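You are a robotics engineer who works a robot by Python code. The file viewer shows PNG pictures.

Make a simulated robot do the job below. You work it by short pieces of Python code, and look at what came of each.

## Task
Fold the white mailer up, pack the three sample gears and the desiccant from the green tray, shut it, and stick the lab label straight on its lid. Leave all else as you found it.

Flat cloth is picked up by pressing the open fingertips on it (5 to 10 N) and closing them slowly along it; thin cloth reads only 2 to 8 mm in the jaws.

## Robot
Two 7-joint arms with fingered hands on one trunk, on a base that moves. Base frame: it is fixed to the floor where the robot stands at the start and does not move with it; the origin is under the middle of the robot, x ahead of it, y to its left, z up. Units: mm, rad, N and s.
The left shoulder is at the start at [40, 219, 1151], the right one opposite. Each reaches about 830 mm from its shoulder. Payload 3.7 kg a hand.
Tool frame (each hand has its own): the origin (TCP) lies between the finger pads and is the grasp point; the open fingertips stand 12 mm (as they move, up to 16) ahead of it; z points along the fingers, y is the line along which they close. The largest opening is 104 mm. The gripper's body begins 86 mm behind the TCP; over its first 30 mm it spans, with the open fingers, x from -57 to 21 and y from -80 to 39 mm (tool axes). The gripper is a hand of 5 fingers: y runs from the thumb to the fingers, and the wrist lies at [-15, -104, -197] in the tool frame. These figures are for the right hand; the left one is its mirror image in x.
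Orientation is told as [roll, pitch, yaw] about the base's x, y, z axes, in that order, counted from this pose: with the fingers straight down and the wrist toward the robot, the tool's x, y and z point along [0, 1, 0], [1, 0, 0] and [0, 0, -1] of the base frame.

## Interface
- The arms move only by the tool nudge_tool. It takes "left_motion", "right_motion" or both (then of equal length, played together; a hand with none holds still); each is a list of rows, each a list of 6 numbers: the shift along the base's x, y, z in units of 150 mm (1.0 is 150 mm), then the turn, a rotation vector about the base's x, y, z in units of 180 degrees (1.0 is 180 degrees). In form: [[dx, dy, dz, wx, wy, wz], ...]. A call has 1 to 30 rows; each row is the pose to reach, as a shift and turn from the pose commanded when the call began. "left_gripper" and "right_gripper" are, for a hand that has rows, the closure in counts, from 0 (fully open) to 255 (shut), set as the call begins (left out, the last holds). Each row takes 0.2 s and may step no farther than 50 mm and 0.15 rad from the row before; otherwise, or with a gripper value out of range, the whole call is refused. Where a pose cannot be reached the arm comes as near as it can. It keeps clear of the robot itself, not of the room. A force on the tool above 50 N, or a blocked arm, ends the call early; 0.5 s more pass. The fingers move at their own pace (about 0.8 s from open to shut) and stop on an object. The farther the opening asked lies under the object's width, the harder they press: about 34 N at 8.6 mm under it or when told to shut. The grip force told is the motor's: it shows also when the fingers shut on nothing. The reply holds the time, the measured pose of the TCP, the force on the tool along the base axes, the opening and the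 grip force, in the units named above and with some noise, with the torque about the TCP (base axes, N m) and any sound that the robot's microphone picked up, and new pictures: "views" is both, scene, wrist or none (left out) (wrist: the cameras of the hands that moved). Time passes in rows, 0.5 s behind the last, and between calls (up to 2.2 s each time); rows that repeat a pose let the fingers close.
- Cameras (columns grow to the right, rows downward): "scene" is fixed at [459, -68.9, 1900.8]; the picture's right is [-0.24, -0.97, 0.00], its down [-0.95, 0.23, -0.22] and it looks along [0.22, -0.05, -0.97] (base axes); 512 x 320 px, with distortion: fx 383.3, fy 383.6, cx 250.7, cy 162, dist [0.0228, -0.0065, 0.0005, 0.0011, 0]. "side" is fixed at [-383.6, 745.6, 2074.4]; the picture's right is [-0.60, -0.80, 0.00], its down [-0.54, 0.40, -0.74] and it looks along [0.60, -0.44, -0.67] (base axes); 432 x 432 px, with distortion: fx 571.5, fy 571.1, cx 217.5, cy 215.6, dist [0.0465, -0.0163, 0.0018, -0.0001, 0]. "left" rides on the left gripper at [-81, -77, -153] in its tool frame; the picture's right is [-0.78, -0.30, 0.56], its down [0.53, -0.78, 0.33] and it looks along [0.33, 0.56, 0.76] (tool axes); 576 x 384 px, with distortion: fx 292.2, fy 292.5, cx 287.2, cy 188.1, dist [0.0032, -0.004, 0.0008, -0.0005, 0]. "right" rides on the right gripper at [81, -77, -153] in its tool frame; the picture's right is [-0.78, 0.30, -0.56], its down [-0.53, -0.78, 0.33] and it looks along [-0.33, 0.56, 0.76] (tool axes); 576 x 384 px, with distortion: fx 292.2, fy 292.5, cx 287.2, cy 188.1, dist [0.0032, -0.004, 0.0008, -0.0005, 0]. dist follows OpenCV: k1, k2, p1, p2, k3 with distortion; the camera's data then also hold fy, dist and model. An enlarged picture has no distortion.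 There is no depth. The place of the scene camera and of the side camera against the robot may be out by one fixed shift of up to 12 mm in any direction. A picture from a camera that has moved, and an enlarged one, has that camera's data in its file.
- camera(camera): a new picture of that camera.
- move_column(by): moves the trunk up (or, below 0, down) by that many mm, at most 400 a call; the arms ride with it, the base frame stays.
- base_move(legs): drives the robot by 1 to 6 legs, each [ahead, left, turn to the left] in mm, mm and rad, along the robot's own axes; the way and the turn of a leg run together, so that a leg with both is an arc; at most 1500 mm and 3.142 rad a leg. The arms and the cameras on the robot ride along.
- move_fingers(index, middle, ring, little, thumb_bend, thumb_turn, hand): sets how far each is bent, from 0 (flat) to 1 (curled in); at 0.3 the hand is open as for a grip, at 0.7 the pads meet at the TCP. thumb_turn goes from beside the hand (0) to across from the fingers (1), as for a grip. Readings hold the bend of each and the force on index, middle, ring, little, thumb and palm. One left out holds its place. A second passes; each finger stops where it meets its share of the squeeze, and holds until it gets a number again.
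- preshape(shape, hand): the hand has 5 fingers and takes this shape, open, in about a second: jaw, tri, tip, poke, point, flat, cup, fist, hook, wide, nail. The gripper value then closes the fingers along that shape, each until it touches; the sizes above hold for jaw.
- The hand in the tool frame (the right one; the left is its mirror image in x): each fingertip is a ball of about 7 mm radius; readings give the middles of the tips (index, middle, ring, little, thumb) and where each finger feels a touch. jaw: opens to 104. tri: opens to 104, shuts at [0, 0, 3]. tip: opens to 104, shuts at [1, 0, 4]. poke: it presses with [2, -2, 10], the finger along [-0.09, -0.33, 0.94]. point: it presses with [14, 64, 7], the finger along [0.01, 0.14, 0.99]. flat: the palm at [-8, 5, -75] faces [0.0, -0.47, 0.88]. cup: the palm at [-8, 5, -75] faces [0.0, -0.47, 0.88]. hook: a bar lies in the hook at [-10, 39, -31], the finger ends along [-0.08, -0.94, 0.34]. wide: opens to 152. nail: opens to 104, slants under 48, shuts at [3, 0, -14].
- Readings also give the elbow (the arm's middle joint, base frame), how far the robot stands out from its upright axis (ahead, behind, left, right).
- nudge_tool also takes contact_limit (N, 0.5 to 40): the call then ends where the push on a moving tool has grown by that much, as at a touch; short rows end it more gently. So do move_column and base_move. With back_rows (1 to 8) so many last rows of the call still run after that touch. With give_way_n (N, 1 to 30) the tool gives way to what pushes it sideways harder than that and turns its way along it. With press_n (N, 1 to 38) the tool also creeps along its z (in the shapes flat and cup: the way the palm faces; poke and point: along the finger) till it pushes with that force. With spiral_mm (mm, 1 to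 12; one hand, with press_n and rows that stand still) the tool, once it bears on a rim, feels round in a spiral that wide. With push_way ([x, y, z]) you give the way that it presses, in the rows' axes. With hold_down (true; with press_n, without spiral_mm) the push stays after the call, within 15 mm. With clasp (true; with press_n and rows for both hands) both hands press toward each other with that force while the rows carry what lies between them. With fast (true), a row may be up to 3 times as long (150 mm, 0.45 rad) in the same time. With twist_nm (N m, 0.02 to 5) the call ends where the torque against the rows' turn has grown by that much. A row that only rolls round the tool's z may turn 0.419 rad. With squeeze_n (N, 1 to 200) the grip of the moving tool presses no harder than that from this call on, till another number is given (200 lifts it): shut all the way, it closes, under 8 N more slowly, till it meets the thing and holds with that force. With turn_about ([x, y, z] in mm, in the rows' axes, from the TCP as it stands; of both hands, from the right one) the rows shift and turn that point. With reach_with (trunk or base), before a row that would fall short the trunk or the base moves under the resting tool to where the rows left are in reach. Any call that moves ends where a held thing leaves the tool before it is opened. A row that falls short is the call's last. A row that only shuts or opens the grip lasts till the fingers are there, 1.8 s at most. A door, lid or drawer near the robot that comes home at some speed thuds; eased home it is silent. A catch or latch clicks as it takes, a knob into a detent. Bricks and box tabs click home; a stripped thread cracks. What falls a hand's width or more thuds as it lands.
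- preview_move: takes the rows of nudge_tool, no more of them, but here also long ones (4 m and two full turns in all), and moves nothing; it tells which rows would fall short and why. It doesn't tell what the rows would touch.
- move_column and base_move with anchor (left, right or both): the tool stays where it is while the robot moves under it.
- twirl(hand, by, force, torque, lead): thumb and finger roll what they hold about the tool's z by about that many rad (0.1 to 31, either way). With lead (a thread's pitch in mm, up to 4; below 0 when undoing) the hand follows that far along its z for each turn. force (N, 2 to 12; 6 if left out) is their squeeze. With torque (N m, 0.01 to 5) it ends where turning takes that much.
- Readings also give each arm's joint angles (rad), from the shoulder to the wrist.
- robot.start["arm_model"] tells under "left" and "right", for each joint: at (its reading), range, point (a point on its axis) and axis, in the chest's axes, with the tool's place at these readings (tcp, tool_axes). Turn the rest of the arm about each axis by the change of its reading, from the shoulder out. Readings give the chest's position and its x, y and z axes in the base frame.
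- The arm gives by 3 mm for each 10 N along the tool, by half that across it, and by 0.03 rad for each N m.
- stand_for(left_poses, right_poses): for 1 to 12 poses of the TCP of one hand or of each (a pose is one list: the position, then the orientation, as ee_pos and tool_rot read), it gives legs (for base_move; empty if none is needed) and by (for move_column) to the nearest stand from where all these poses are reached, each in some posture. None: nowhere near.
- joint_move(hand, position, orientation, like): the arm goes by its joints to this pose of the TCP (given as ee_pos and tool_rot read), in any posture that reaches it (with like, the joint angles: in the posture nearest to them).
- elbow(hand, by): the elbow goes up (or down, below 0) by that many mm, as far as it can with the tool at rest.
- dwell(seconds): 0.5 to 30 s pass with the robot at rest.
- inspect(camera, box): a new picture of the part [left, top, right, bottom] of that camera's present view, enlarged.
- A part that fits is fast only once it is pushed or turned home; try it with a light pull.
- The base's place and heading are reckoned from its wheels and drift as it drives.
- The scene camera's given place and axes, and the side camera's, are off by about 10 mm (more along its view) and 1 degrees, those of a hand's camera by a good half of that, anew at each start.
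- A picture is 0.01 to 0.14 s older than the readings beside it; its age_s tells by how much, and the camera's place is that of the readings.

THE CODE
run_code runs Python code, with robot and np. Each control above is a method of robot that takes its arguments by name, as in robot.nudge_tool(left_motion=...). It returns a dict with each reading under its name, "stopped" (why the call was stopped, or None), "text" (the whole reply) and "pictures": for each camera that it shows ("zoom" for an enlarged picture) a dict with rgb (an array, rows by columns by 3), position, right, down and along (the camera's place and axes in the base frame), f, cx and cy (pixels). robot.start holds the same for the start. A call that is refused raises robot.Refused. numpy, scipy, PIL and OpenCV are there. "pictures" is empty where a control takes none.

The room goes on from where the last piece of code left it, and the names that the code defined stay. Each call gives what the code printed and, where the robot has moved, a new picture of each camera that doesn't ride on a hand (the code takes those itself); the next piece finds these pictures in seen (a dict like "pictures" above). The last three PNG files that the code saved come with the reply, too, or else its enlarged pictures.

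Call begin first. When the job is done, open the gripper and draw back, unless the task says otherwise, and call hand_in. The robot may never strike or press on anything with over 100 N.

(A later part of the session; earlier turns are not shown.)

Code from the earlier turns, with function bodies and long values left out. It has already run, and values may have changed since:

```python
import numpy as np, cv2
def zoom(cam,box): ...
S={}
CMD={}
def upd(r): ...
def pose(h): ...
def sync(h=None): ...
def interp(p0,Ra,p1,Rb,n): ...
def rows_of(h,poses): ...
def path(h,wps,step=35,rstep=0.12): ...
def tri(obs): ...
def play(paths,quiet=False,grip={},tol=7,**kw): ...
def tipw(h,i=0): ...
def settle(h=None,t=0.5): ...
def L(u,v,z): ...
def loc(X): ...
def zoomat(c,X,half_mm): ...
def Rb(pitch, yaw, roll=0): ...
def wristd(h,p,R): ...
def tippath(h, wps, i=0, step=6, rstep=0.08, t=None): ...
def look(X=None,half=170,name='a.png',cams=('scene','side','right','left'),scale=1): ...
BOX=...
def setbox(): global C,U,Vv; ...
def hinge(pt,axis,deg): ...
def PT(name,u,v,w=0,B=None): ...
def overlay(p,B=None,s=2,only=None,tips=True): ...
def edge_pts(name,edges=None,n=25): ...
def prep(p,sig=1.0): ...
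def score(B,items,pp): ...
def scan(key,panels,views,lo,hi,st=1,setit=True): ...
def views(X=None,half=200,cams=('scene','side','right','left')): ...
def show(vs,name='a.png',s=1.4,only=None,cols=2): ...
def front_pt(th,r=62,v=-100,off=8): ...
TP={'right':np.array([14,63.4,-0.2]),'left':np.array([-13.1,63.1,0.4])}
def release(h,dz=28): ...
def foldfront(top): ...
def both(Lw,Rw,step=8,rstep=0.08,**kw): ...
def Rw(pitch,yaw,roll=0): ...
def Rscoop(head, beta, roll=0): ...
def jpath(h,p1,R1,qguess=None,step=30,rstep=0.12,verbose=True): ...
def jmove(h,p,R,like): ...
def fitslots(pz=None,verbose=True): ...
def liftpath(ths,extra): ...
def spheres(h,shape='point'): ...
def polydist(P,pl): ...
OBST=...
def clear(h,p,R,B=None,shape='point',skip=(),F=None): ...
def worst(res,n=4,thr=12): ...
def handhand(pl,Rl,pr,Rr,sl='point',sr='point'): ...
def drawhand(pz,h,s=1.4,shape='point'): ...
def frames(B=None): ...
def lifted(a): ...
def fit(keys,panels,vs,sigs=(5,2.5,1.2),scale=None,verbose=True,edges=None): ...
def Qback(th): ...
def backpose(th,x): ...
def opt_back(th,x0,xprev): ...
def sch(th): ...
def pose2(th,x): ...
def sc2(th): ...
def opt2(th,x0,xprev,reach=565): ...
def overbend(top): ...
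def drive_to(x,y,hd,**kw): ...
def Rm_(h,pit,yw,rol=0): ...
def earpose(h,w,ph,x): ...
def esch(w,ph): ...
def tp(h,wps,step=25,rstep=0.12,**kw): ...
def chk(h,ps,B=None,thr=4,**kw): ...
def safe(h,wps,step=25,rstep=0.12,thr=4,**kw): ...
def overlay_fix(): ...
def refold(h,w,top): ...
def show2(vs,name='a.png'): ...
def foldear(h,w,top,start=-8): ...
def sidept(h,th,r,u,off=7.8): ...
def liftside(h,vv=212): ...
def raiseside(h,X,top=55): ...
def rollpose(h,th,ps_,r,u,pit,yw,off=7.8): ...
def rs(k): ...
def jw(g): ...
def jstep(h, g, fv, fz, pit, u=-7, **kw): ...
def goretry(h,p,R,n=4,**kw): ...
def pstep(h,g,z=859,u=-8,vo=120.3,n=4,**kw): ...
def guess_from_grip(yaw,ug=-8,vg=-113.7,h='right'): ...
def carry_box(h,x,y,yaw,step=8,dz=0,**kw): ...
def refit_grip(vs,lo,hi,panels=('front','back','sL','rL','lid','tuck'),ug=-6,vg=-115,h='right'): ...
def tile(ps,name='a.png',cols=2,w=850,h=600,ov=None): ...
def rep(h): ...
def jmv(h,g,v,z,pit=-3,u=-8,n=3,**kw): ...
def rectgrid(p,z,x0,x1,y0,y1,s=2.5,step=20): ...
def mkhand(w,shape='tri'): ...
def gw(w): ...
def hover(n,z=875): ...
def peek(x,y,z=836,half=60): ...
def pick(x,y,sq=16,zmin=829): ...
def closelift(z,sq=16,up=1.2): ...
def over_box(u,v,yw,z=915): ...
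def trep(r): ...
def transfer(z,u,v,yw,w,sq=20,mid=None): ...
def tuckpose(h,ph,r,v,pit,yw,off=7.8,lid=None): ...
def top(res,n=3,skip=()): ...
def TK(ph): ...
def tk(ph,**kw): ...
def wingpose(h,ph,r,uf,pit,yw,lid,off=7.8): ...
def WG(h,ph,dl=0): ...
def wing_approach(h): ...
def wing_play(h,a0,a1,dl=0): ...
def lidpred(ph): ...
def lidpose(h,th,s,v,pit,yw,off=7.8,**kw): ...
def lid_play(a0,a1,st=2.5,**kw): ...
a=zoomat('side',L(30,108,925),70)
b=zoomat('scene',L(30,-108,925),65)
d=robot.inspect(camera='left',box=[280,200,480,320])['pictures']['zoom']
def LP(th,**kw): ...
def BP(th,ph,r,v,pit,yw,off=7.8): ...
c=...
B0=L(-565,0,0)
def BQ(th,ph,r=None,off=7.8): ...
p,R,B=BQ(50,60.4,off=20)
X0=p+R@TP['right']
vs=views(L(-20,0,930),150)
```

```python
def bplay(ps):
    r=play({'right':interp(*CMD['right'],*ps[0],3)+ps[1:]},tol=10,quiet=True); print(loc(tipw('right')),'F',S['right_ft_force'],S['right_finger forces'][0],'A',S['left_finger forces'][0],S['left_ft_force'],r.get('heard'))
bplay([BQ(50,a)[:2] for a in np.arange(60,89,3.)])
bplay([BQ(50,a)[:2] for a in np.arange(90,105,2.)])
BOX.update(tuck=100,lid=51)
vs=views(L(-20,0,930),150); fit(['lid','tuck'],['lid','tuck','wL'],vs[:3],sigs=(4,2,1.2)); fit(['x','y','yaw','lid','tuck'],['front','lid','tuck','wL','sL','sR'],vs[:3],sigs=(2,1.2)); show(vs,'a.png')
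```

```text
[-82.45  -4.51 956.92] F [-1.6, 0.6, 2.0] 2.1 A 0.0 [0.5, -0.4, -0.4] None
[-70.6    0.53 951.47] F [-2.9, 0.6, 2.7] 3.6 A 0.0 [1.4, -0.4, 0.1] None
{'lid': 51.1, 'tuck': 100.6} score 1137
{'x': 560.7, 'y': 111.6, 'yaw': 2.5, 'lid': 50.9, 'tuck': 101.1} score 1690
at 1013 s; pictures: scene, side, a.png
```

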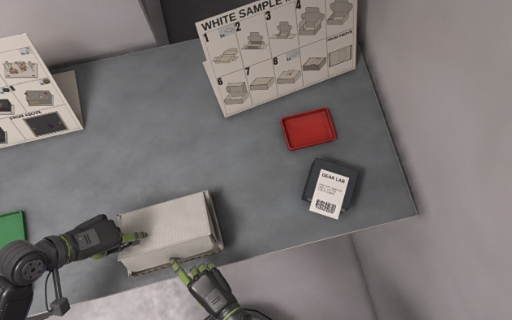

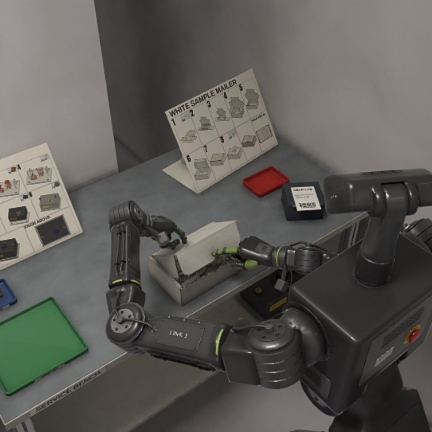

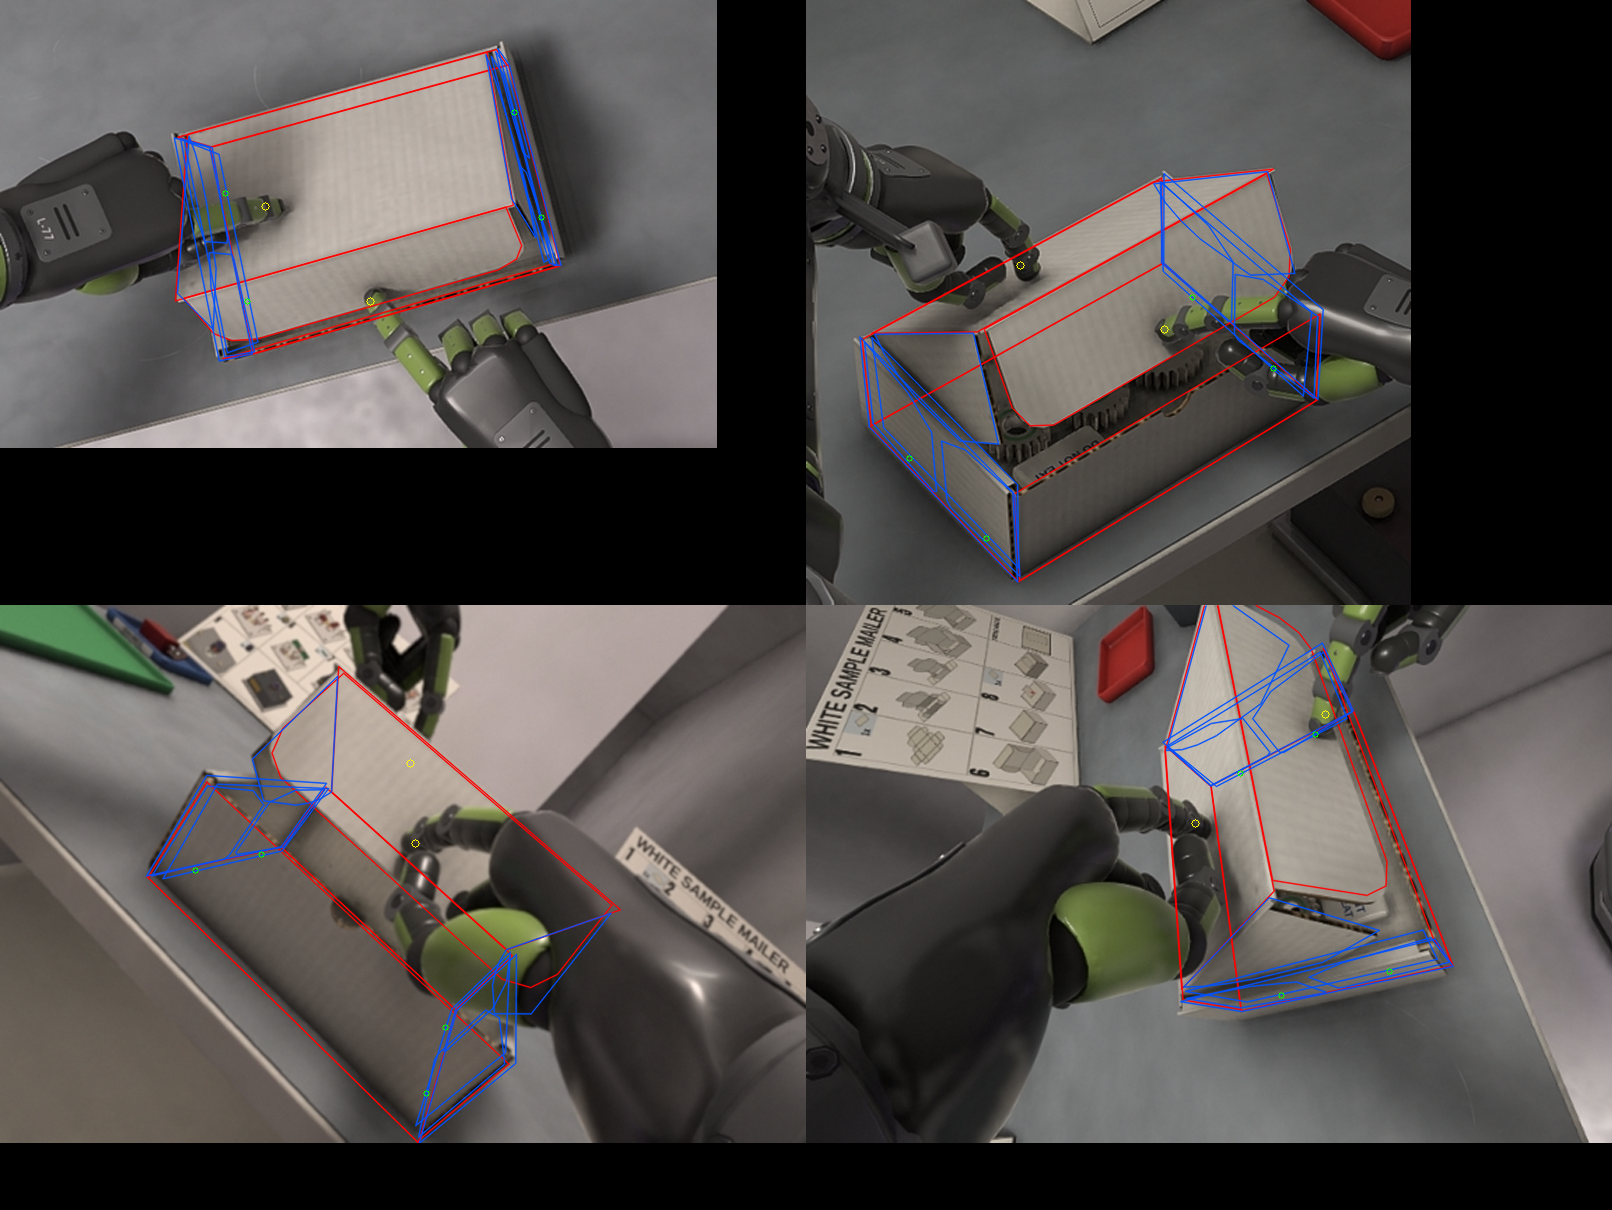

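```python
def both_close(k0,k1,n,**kw):
    ks=[np.array(k0)+(np.array(k1)-np.array(k0))*s for s in np.linspace(0,1,n+1)[1:]]
    A=[LP(k[0]-1.5)[:2] for k in ks]; Bq=[BQ(k[0],k[1],k[2])[:2] for k in ks]
    r=play({'left':A,'right':Bq},tol=10,quiet=True,**kw)
    print('B',loc(tipw('right')),S['right_ft_force'],S['right_finger forces'][0],'A',loc(tipw('left')),S['left_finger forces'][0],S['left_ft_force'],r.get('heard'),r['stopped'])
both_close((50.5,104,54),(58,108,50),10)
BOX.update(tuck=105,lid=58)
vs=views(L(-30,0,910),140); fit(['x','y','yaw','lid','tuck'],['front','lid','tuck','wL','sL','sR'],vs[:3],sigs=(3,2,1.2))
T=loc(PT('tuck',377,0,-0.75)); print('tuck tip',T,'R',np.hypot(T[0]-77.8,T[2]-898.5))
tile([zoomat('side',L(-65,40,905),70),zoomat('scene',L(-65,50,905),60),robot.inspect(camera='left',box=[330,60,510,280])['pictures']['zoom'],vs[2]])
```

```text
B [-69.96  -1.88 930.67] [-2.4, -0.7, 1.4] 2.6 A [ -2.77  47.6  961.51] 1.5 [0.7, 0.6, 1.3] None None
{'x': 560.5, 'y': 111.2, 'yaw': 2.6, 'lid': 57.0, 'tuck': 106.9} score 1683
tuck tip [-67.98  -0.   910.17] R 146.24736730687252
at 1016 s; pictures: scene, side, a.png
```

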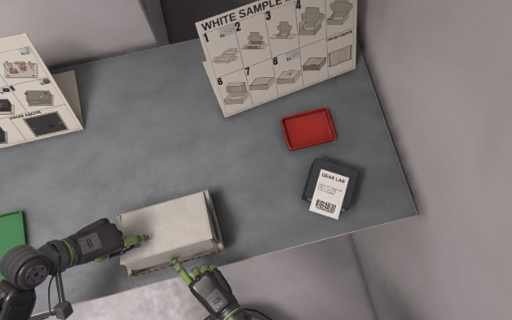

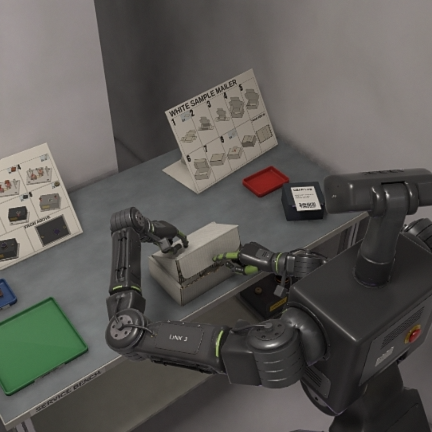

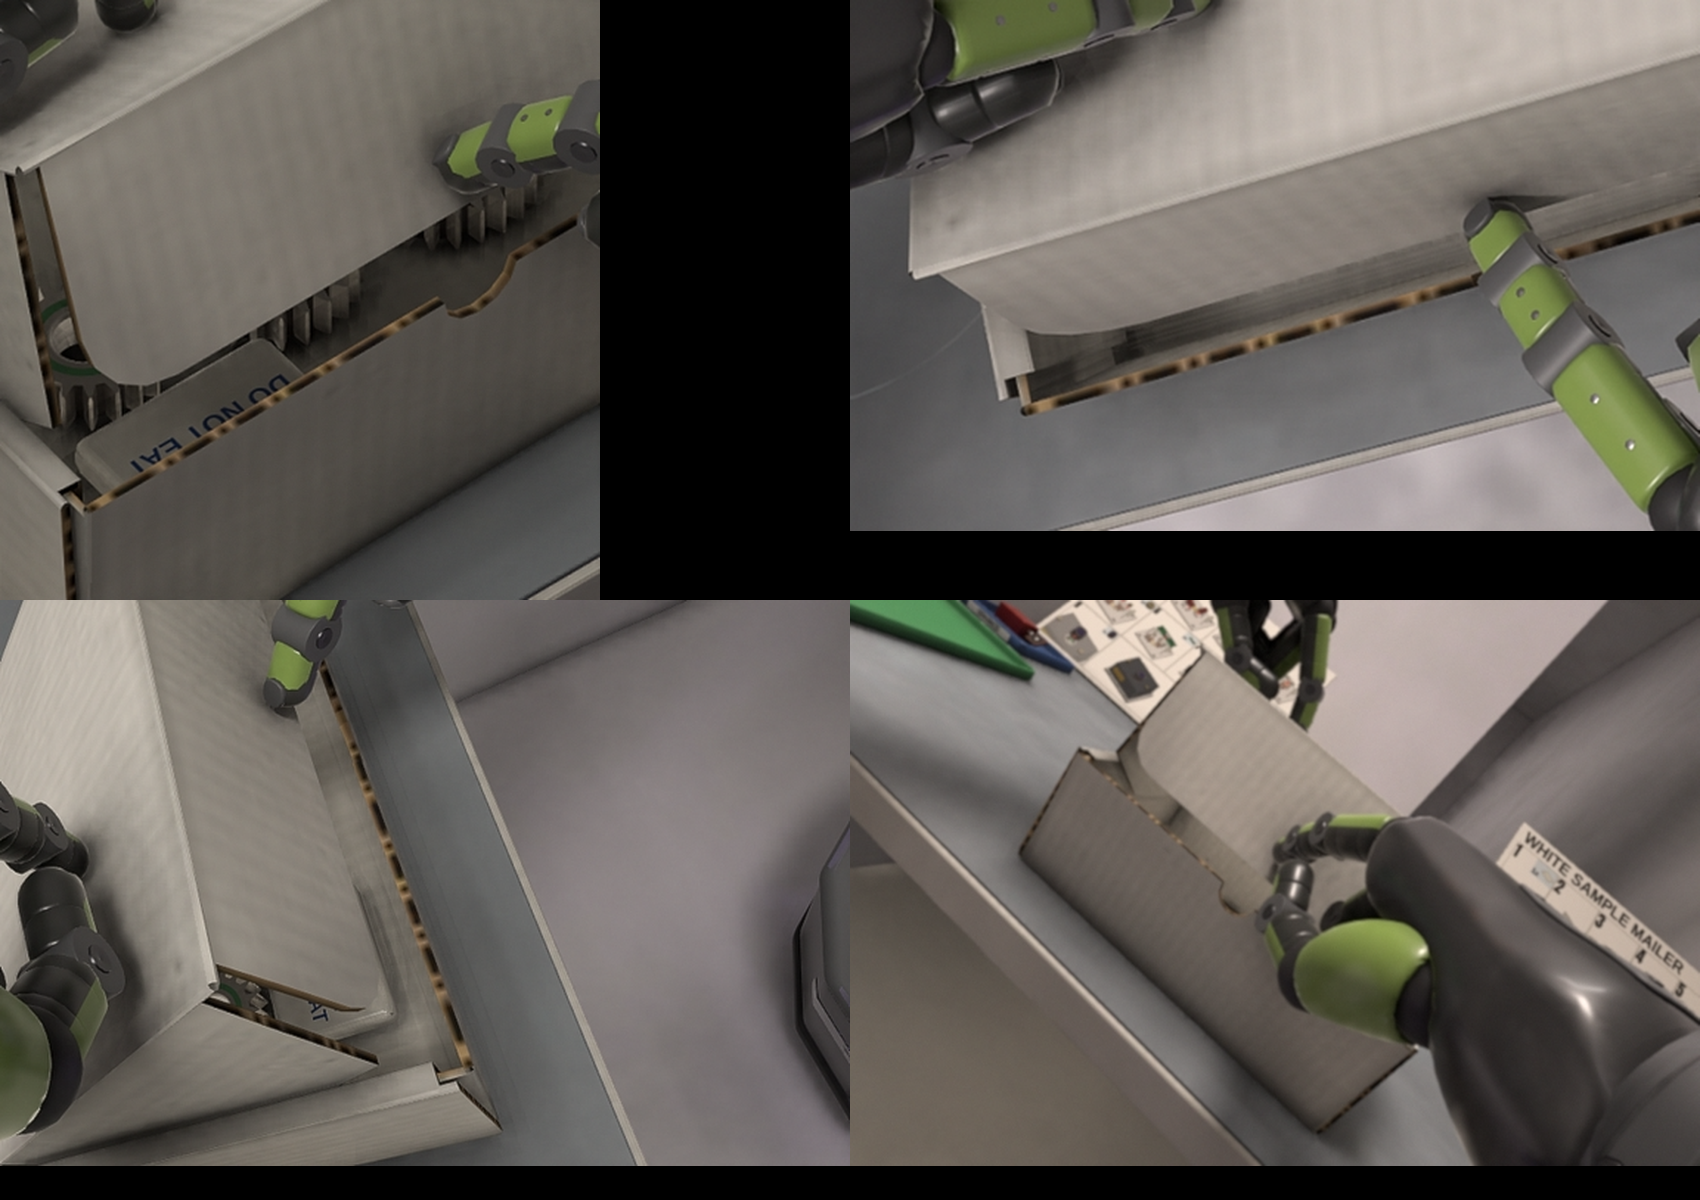

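```python
both_close((58,108,50),(67.5,105.5,45),12)
BOX.update(tuck=104,lid=66.5)
vs=views(L(-30,0,900),140); fit(['lid','tuck'],['lid','wL'],vs[:3],sigs=(3,2,1.2))
tile([zoomat('side',L(-65,40,900),70),zoomat('scene',L(-65,50,900),60),robot.inspect(camera='left',box=[300,40,500,300])['pictures']['zoom'],vs[2]])
```

```text
B [-74.41  -3.15 910.62] [-2.6, -0.4, -1.4] 2.1 A [-10.07  43.11 948.49] 2.8 [1.3, -1.6, 2.1] None None
{'lid': 65.8, 'tuck': 106.1} score 717
at 1019 s; pictures: scene, side, a.png
```

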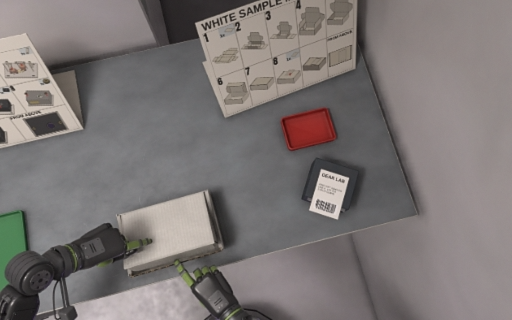

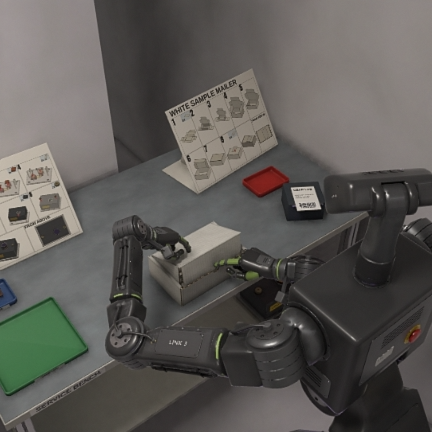

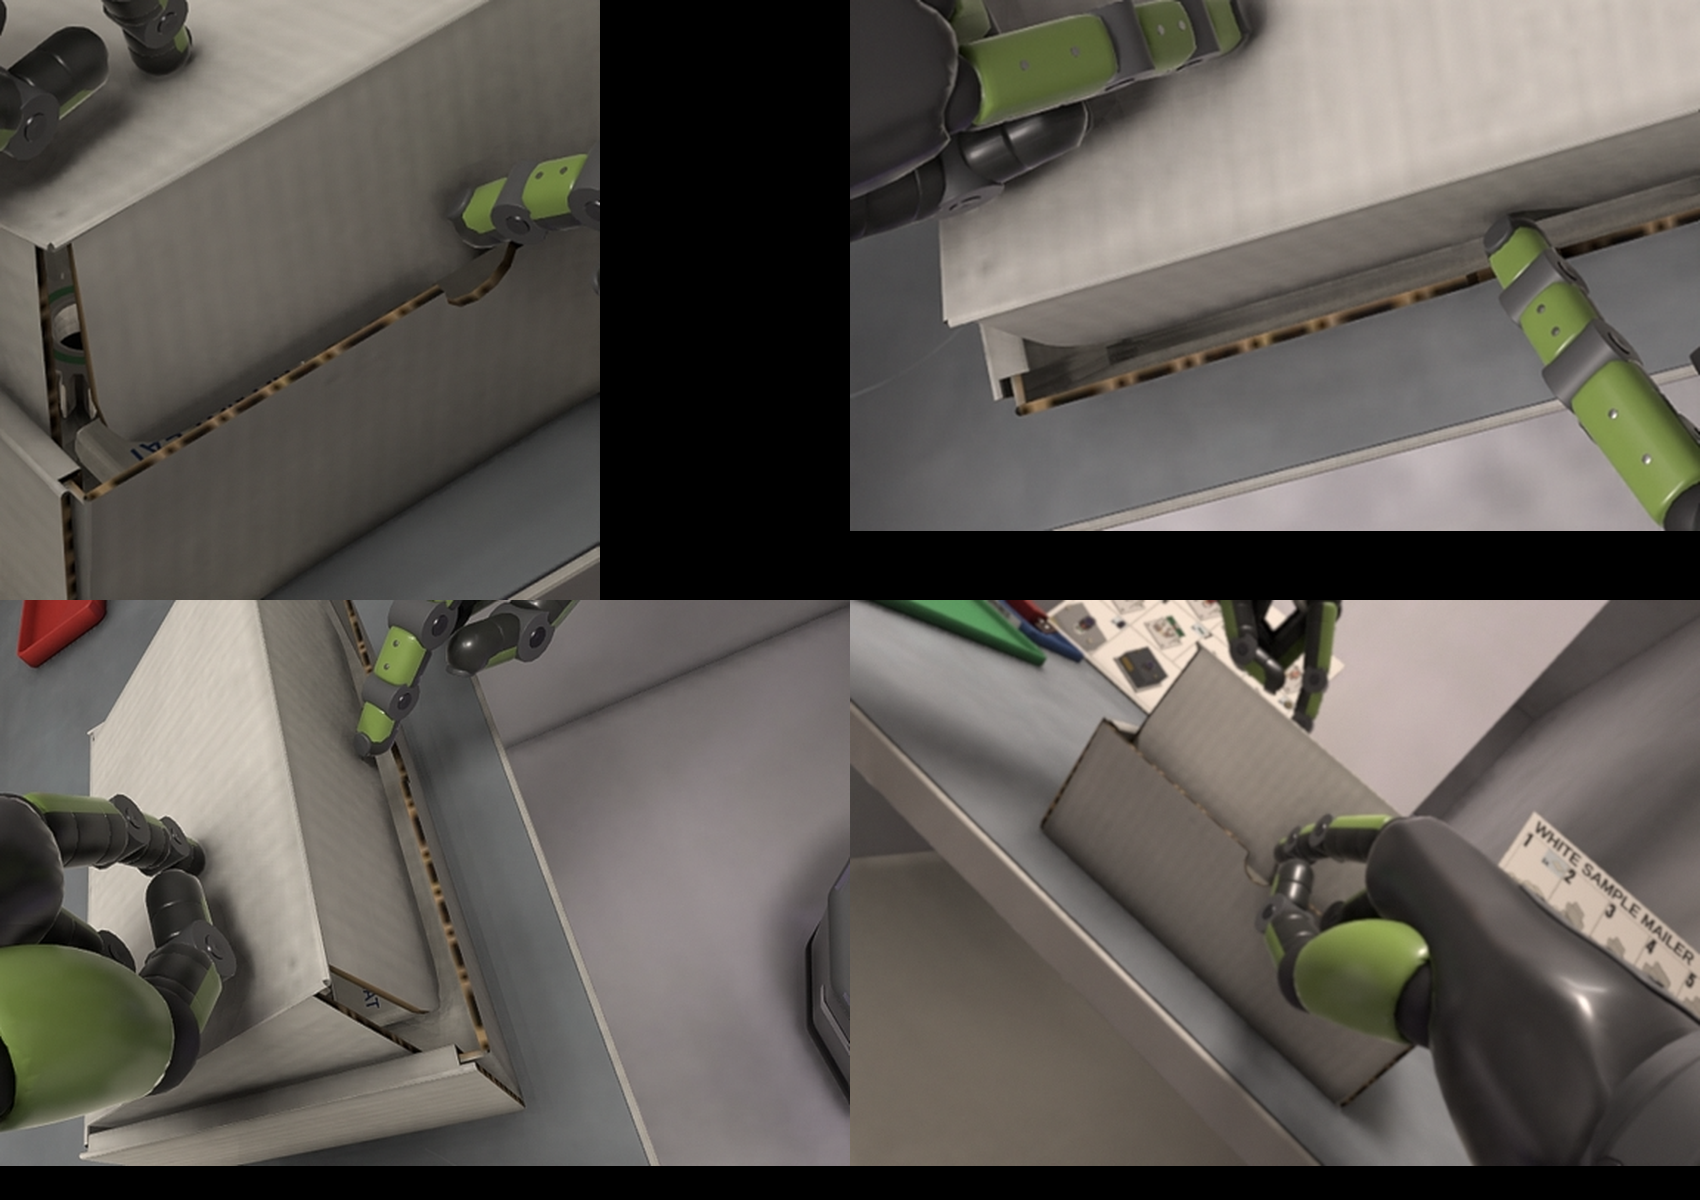

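```python
X=CMD['right'][0]+CMD['right'][1]@TP['right']
Bp=tippath('right',[(X-14*U+[0,0,4],None)],step=2.5,t=TP['right']); Ap=[LP(a)[:2] for a in np.linspace(66.3,68.5,len(Bp))]
play({'left':Ap,'right':Bp},quiet=True,tol=10)
tp('right',[(X-40*U+[0,0,10]-20*Vv,None)],step=10)
lid_play(69,78,st=1.5,contact_limit=8); lid_play(79,86,st=1.2,contact_limit=8)
BOX.update(tuck=90,lid=86)
vs=views(L(-30,0,890),140); fit(['lid'],['lid'],vs[:3],sigs=(3,2,1.2))
tile([zoomat('side',L(-30,20,890),110),zoomat('scene',L(0,0,900),100),vs[3],vs[2]])
```

```text
78 [-24.89  44.61 930.94] [1.6, 0.8, 2.0] [2.4, 0.0, 0.0, 0.1, 0.1, 0.1] [[-14.5, 63.8, 4.7], None, None, None, None] None None
86 [-35.4   46.43 915.57] [0.9, -0.4, 1.3] [1.6, 0.0, 0.0, 0.0, 0.0, 0.0] [[-13.7, 61.1, 6.3], None, None, None, None] None None
{'lid': 85.7} score 712
at 1026 s; pictures: scene, side, a.png
```

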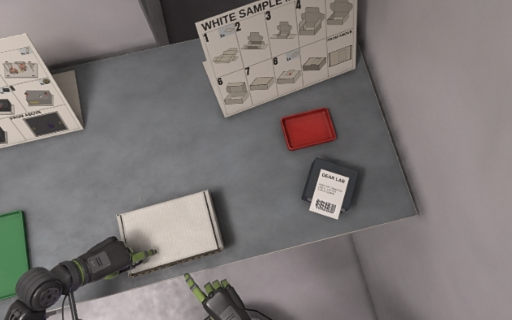

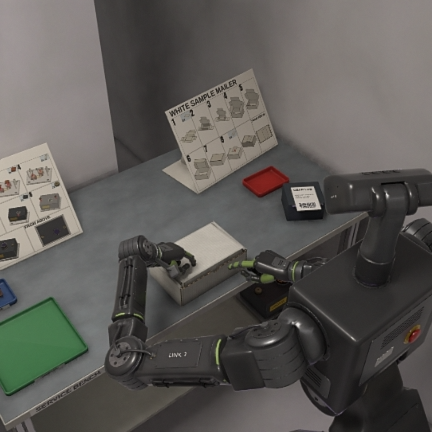

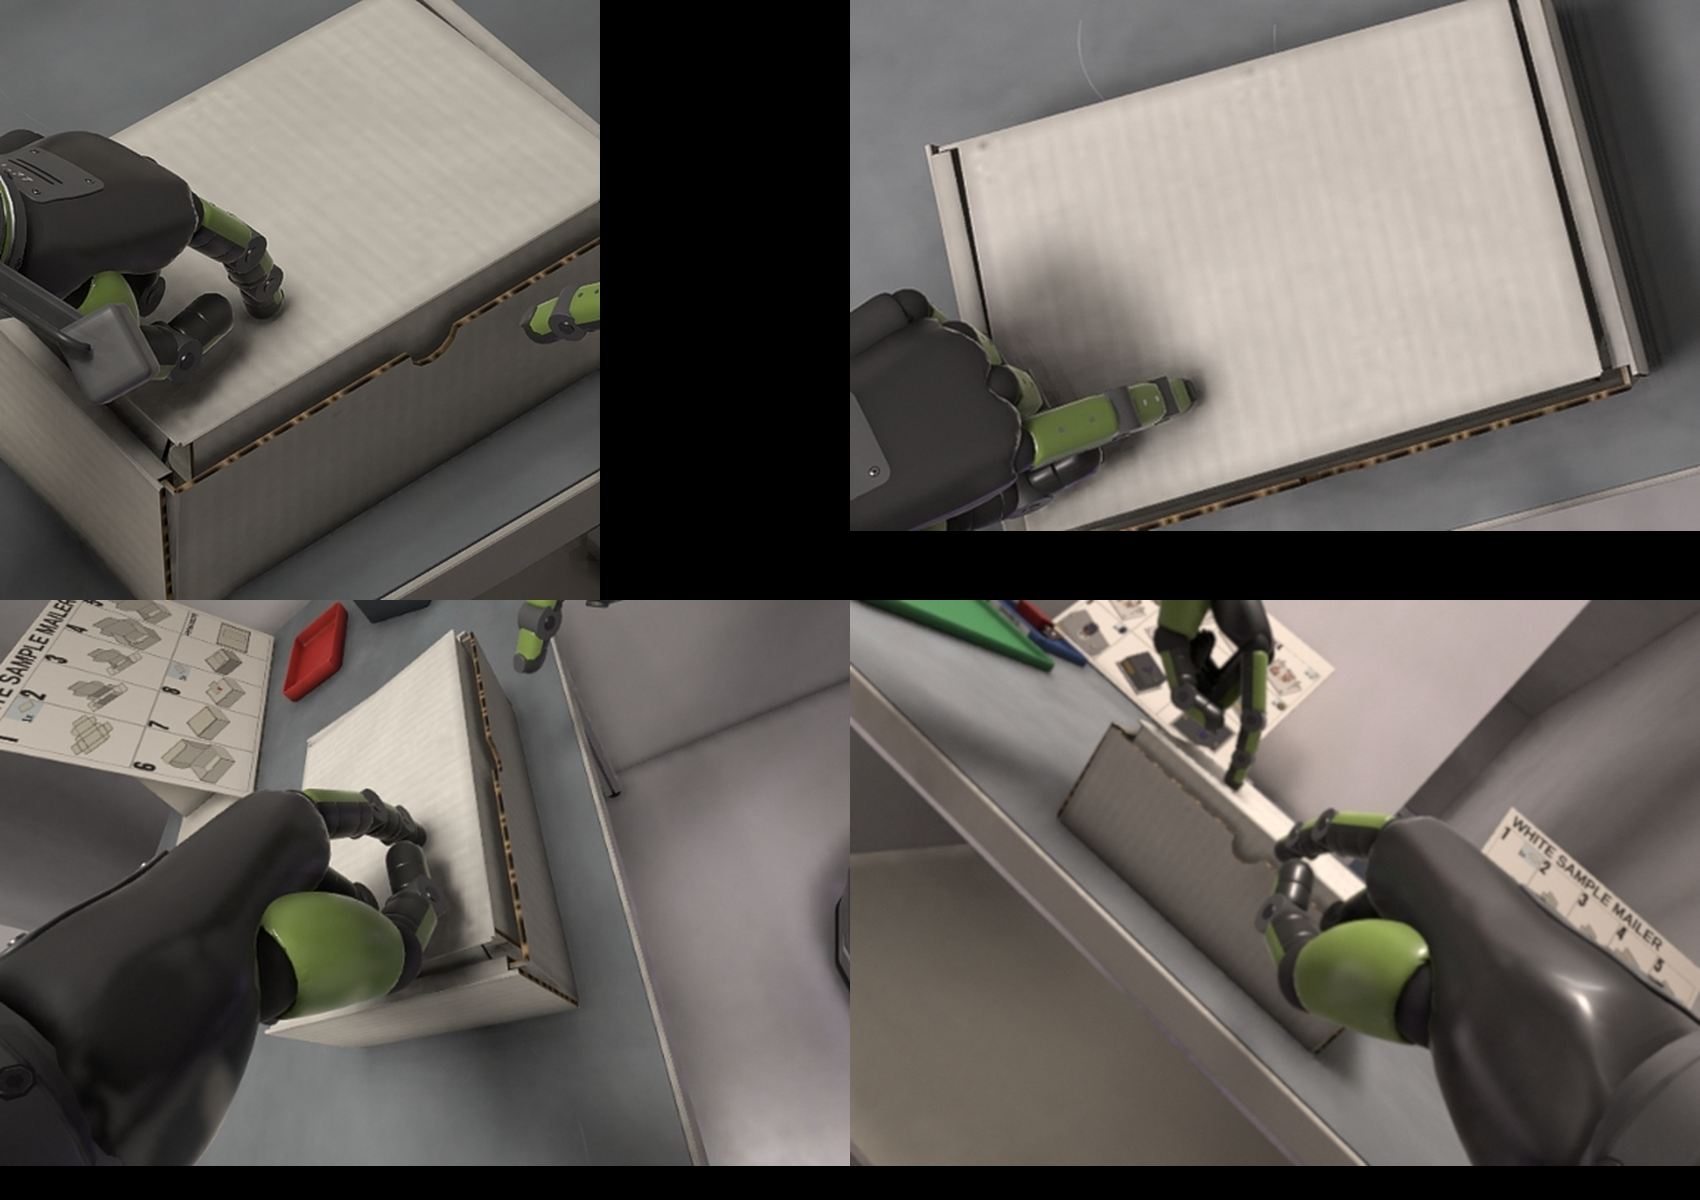

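```python
X=CMD['left'][0]+CMD['left'][1]@TP['left']
r=tp('left',[(X+[0,0,-20]-3*U,None)],step=1,contact_limit=6); print(loc(tipw('left')),S['left_ft_force'],S['left_finger forces'],r['stopped'],r.get('heard'))
r=play({'left':[CMD['left']]*4},press_n=8,push_way=[0,0,-1],quiet=True); print(loc(tipw('left')),S['left_ft_force'],r.get('heard'))
X=tipw('left')
for dz in (2,4,7,12):
    r=tp('left',[(X+[0,0,dz],None)],step=1); settle('left'); print(dz,loc(tipw('left'))[2].round(1),S['left_finger forces'][0],r.get('heard'))
tp('left',[(X+[0,0,40],None),(L(-60,190,980),None)],step=20); settle('left',t=2)
BOX.update(tuck=87,lid=89.5)
vs=views(L(0,0,890),140); fit(['x','y','yaw','lid'],['lid','front','sL','sR'],vs[:3],sigs=(3,2,1.2))
tile([zoomat('side',L(-10,0,880),130),zoomat('scene',L(0,0,900),110),vs[3],vs[2]])
```

```text
[-39.21  44.42 901.72] [0.7, 0.9, 2.2] [3.1, 0.1, 0.1, 0.1, 0.0, 0.0] stopped in row 21 (left hand): the force on the tool changed by as much as was asked; the commanded pose now lies on the row's line, as far along as the tool got None
[-39.82  44.08 901.83] [-1.0, 0.5, 7.2] None
2 903.0 5.2 None
4 903.3 2.0 None
7 906.9 0.0 None
12 913.1 0.0 None
{'x': 563.8, 'y': 109.8, 'yaw': 1.1, 'lid': 91.8} score 1278
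at 1044 s; pictures: scene, side, a.png
```

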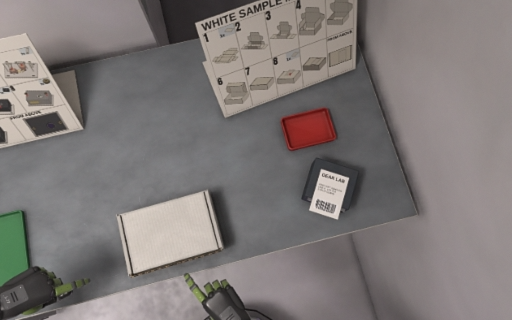

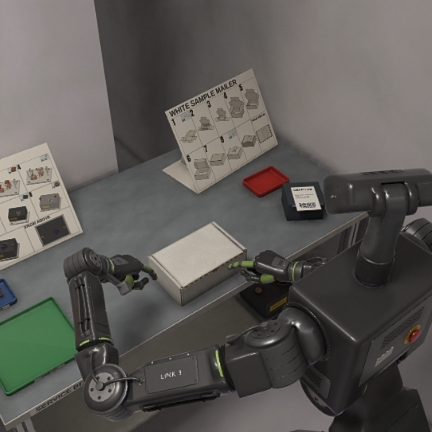

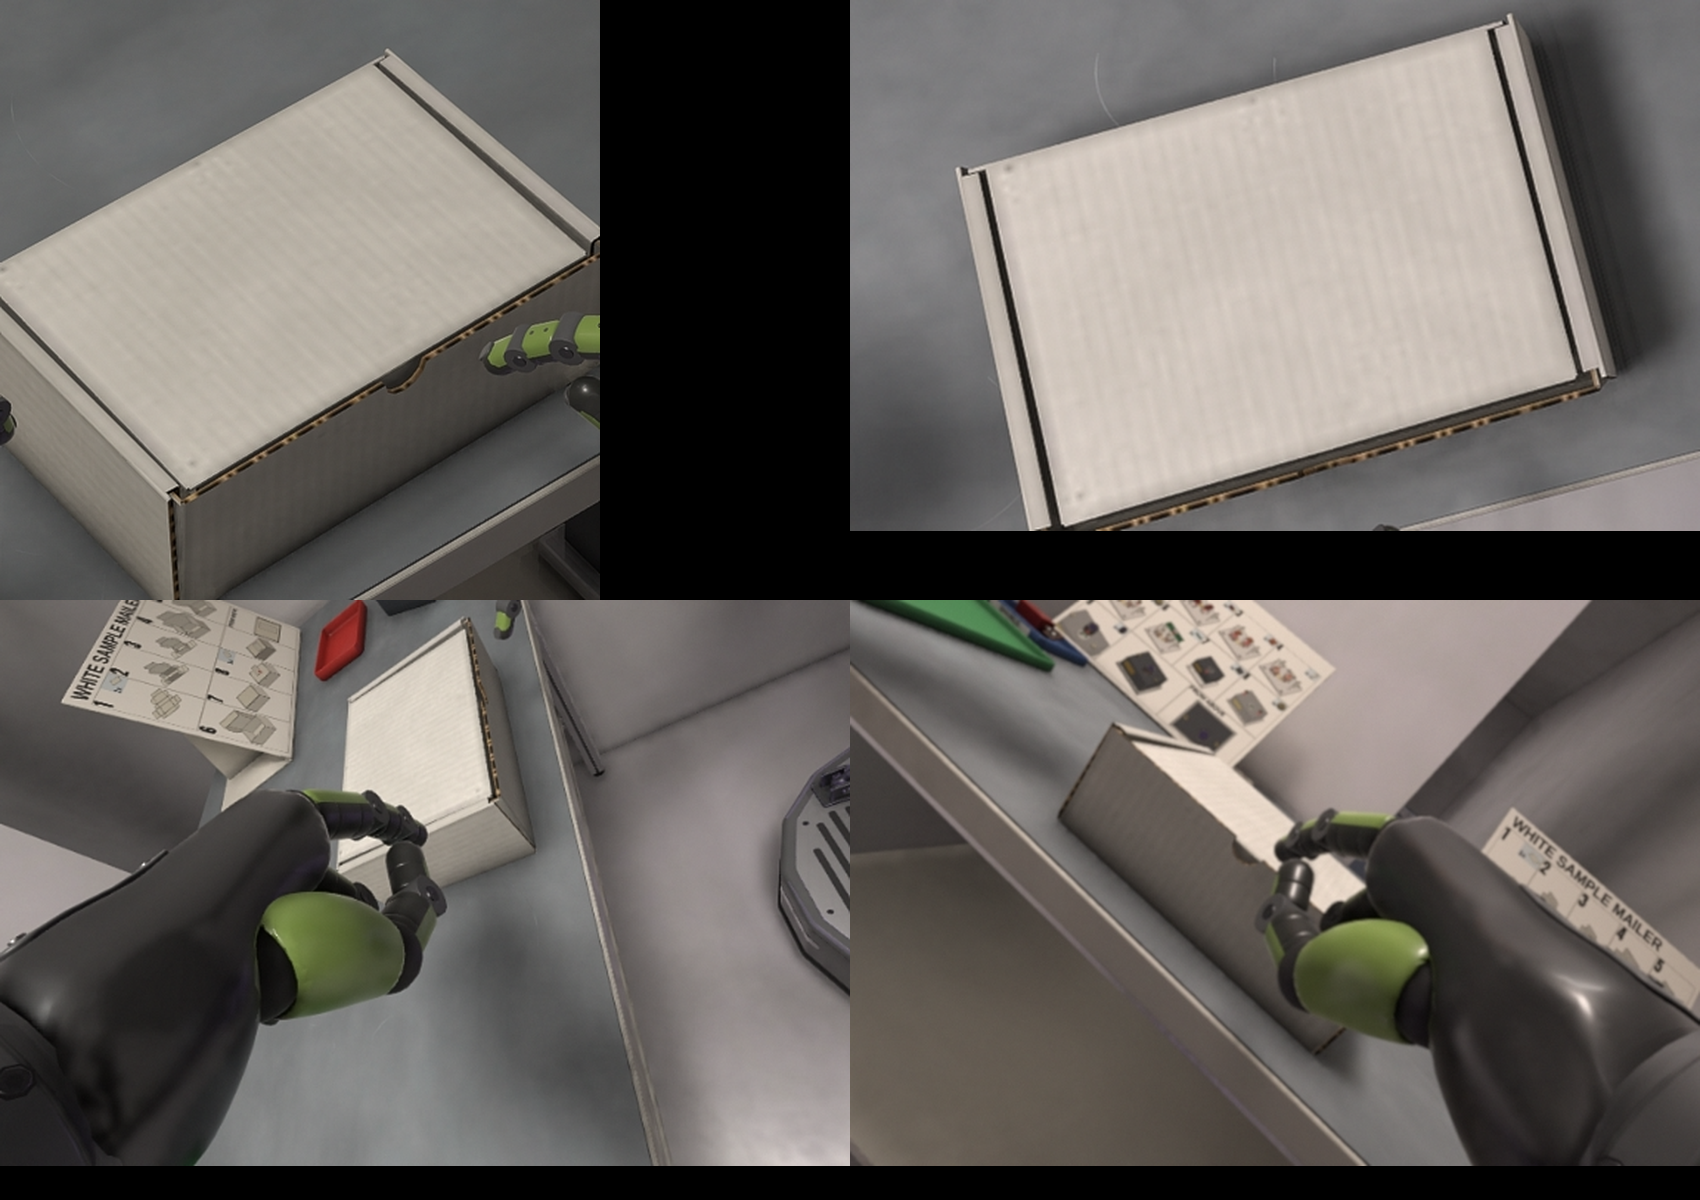

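```python
lidref=zoomat('side',L(-75,0,895),40); tref=S['clock']
a=zoomat('scene',[585,-300,885],85); b=zoomat('side',[585,-300,870],100); c=zoom('scene',[280,20,370,100]) ; d=zoom('side',[225,100,290,165])
tile([a,b,c,d])
```

```text
at 1044 s; pictures: a.png
```

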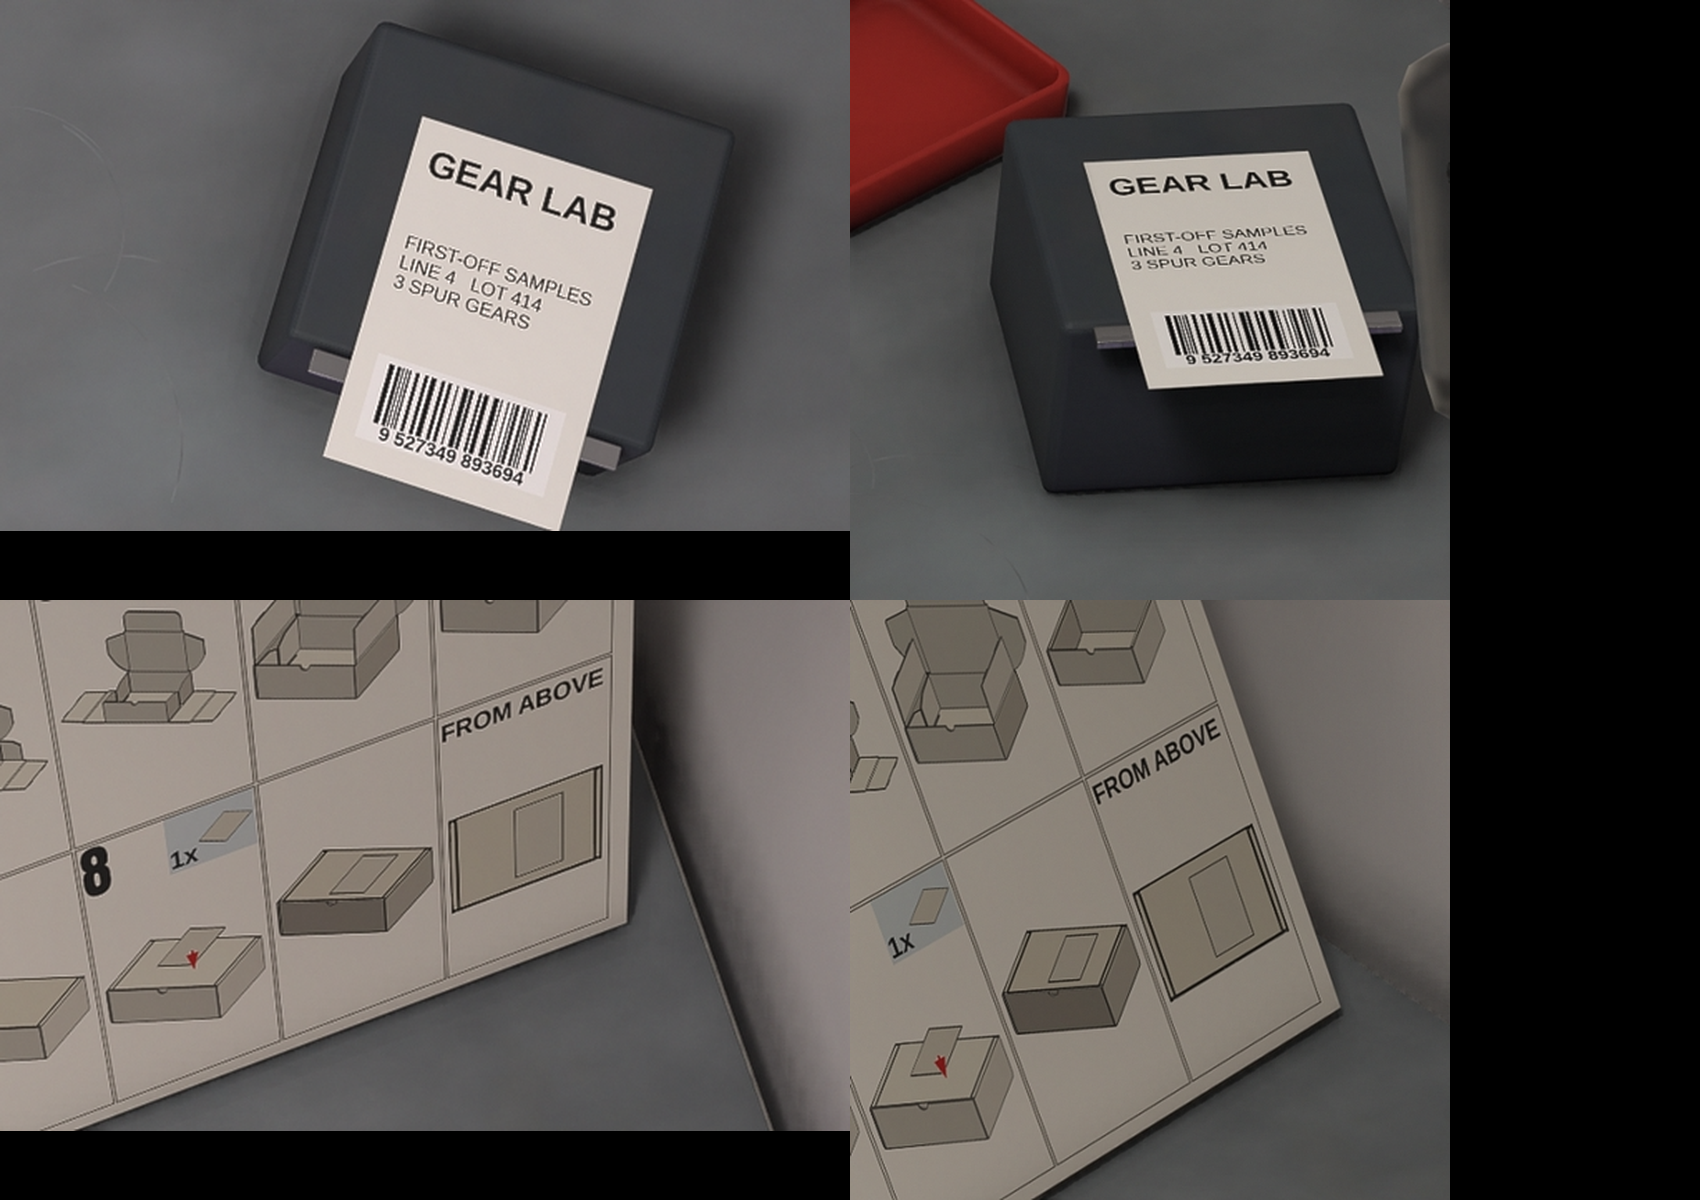

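```python
ka=512/850; kb=432/600
def T2(pa,pb): 
    X,e=tri([(a,np.array([pa])*ka-0.2),(b,np.array([pb])*kb-0.15)]); return X,e[0]
cs=[]
for n,pa,pb in [('TL',(422,116),(233.5,163)),('TR',(653,189),(458,151)),('BR',(561,530),(533,376)),('BL',(323,457),(299,389)),('lipL',(308,369),(247,341)),('lipR',(616,467),(552,324)),('dispBL',(292,334),(215,326)),('dispTL',(381,24),(162,123))]:
    X,e=T2(pa,pb); print(n,X.round(1),round(e,1)); cs.append(X)
cs=np.array(cs); print('len',np.linalg.norm(cs[0]-cs[3]),np.linalg.norm(cs[1]-cs[2]),'wid',np.linalg.norm(cs[0]-cs[1]),np.linalg.norm(cs[2]-cs[3]))
ax=(cs[0]+cs[1]-cs[2]-cs[3]); ax/=np.linalg.norm(ax); print('axis',ax,np.degrees(np.arctan2(ax[1],ax[0])),'front mid',(cs[2]+cs[3])/2,'overhang',((cs[4]+cs[5])/2-(cs[2]+cs[3])/2)@ax)
H=cv2.getPerspectiveTransform(np.float32([(449,821),(601,766),(601,857),(453,912)]),np.float32([(120,78),(-120,78),(-120,-78),(120,-78)]))
print(cv2.perspectiveTransform(np.float32([[(514,809),(562,792),(563,860),(517,877)]]),H).round(1))
```

```text
TL [ 633.4 -309.6  893.4] 0.2
TR [ 593.8 -374.9  893.5] 0.3
BR [ 496.8 -316.3  892.3] 0.5
BL [ 535.3 -250.   893.6] 0.2
lipL [ 563.1 -252.8  892.9] 0.2
lipR [ 511.5 -338.6  892.7] 0.2
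dispBL [ 575.4 -250.6  891.8] 0.6
dispTL [ 665.8 -305.8  891.4] 0.4
len 114.80019113462771 113.32209273188323 wid 76.3598571105357 76.70458274819735
axis [ 0.86 -0.52  0.  ] -31.19220153424033 front mid [ 516.03 -283.17  892.91] overhang 24.683650939499415
[[[ 18.8  58.9]
  [-57.5  58.2]
  [-57.9 -58.6]
  [ 16.7 -58.5]]]
at 1044 s; pictures: none, as the robot has not moved
```

```python
LAX=np.array([np.cos(np.radians(-31.2)),np.sin(np.radians(-31.2)),0]); LF=np.array([516.0,-283.2,893.0]); LN=np.array([-LAX[1],LAX[0],0])
OB0=dict(OBST); OBST.pop('dispenser',None)
def dispclear(p,R,shape):
    sp,nm=spheres('right',shape); W=sp[:,:3]@R.T+p-LF; q=np.c_[W@LAX,W@LN,W[:,2]]
    out={}
    for n,lo,hi in (('body',(32,-60,-73),(142,60,-1)),('lip',(24.5,-51,-4),(34,51,-0.3))):
        d=np.linalg.norm(np.maximum(np.maximum(np.array(lo)-q,q-np.array(hi)),0),axis=1)-sp[:,3]; out[n]=(round(float(d.min()),1),str(nm[d.argmin()]))
    return out
for pit in (-86,-80,-75):
    R=Rw(pit,-31.2); p=LF+12.5*LAX-R@np.array([0,0,3.5]); sh=mkhand(26)
    print(pit,round(wristd('right',p,R)),top(clear('right',p,R,shape=sh),3),dispclear(p,R,sh))
for tilt in (14,17,20,23):
    R=Rb(-(90-tilt),0); far=L(57,-20,898.5); d=R[:,2]; p=far-d*(114-12.5)-R@np.array([0,0,3.5])
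    print(tilt,loc(p).round(),round(wristd('right',p,R)),top(clear('right',p,R,shape=mkhand(0)),3),top(clear('right',p,R,shape=mkhand(10)),2))
```

```text
-86 506 [(5, 'cam', 'table'), (20, 'strut', 'table'), (27, 'wr', 'table')] {'body': (13.9, 'th3'), 'lip': (13.6, 'th3')}
-80 484 [(15, 'cam', 'table'), (30, 'strut', 'table'), (34, 'th1', 'table')] {'body': (16.0, 'th3'), 'lip': (14.5, 'idx3')}
-75 466 [(27, 'cam', 'table'), (39, 'th1', 'table'), (42, 'th2', 'table')] {'body': (17.5, 'idx3'), 'lip': (13.5, 'idx3')}
14 [-45. -20. 924.] 468 [(3, 'th2', 'front'), (7, 'th2', 'lid'), (7, 'th2', 'tuck')] [(0, 'th2', 'front'), (3, 'th2', 'lid')]
17 [-43. -20. 929.] 455 [(10, 'th2', 'front'), (13, 'th2', 'lid'), (14, 'th3', 'front')] [(7, 'th2', 'front'), (9, 'th2', 'lid')]
20 [-42. -20. 934.] 444 [(17, 'th2', 'front'), (20, 'th2', 'lid'), (21, 'th3', 'front')] [(14, 'th2', 'front'), (16, 'th2', 'lid')]
23 [-40. -20. 940.] 433 [(24, 'th2', 'front'), (26, 'th2', 'lid'), (27, 'th3', 'front')] [(20, 'th2', 'front'), (22, 'th2', 'lid')]
at 1044 s; pictures: none, as the robot has not moved
```

```python
tp('right',[(L(-135,-70,925),None)],step=25)
r=upd(robot.preshape(shape='tri',hand='right'))
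r=upd(robot.move_column(by=-90,anchor='both')); settle(); sync('left'); sync('right'); print(S['chest position'],S['right_elbow'],pose('right')[0])
RG=Rw(-80,-31.2); PG=LF+12.5*LAX-RG@np.array([0,0,3.5])
wps=[(np.array([420,-110,930.]),Rw(-62,5)),(PG-70*LAX+[0,0,15],RG),(PG-45*LAX,RG)]
ps=path('right',wps,step=30); print([round(wristd('right',*q)) for q in ps]); chk('right',ps,shape=mkhand(40))
r=robot.preview_move(right_motion=rows_of('right',ps+[(PG,RG)])); print(r['text'].split('\n')[0])
```

```text
[-3.6, 87.2, 1138.4] [98.8, -362.6, 930.0] [392.5   2.9 887.8]
[234, 235, 238, 244, 251, 260, 275, 293, 311, 332, 354, 378, 404]
 path check right clear
every row is in reach
at 1049 s; pictures: scene, side
```

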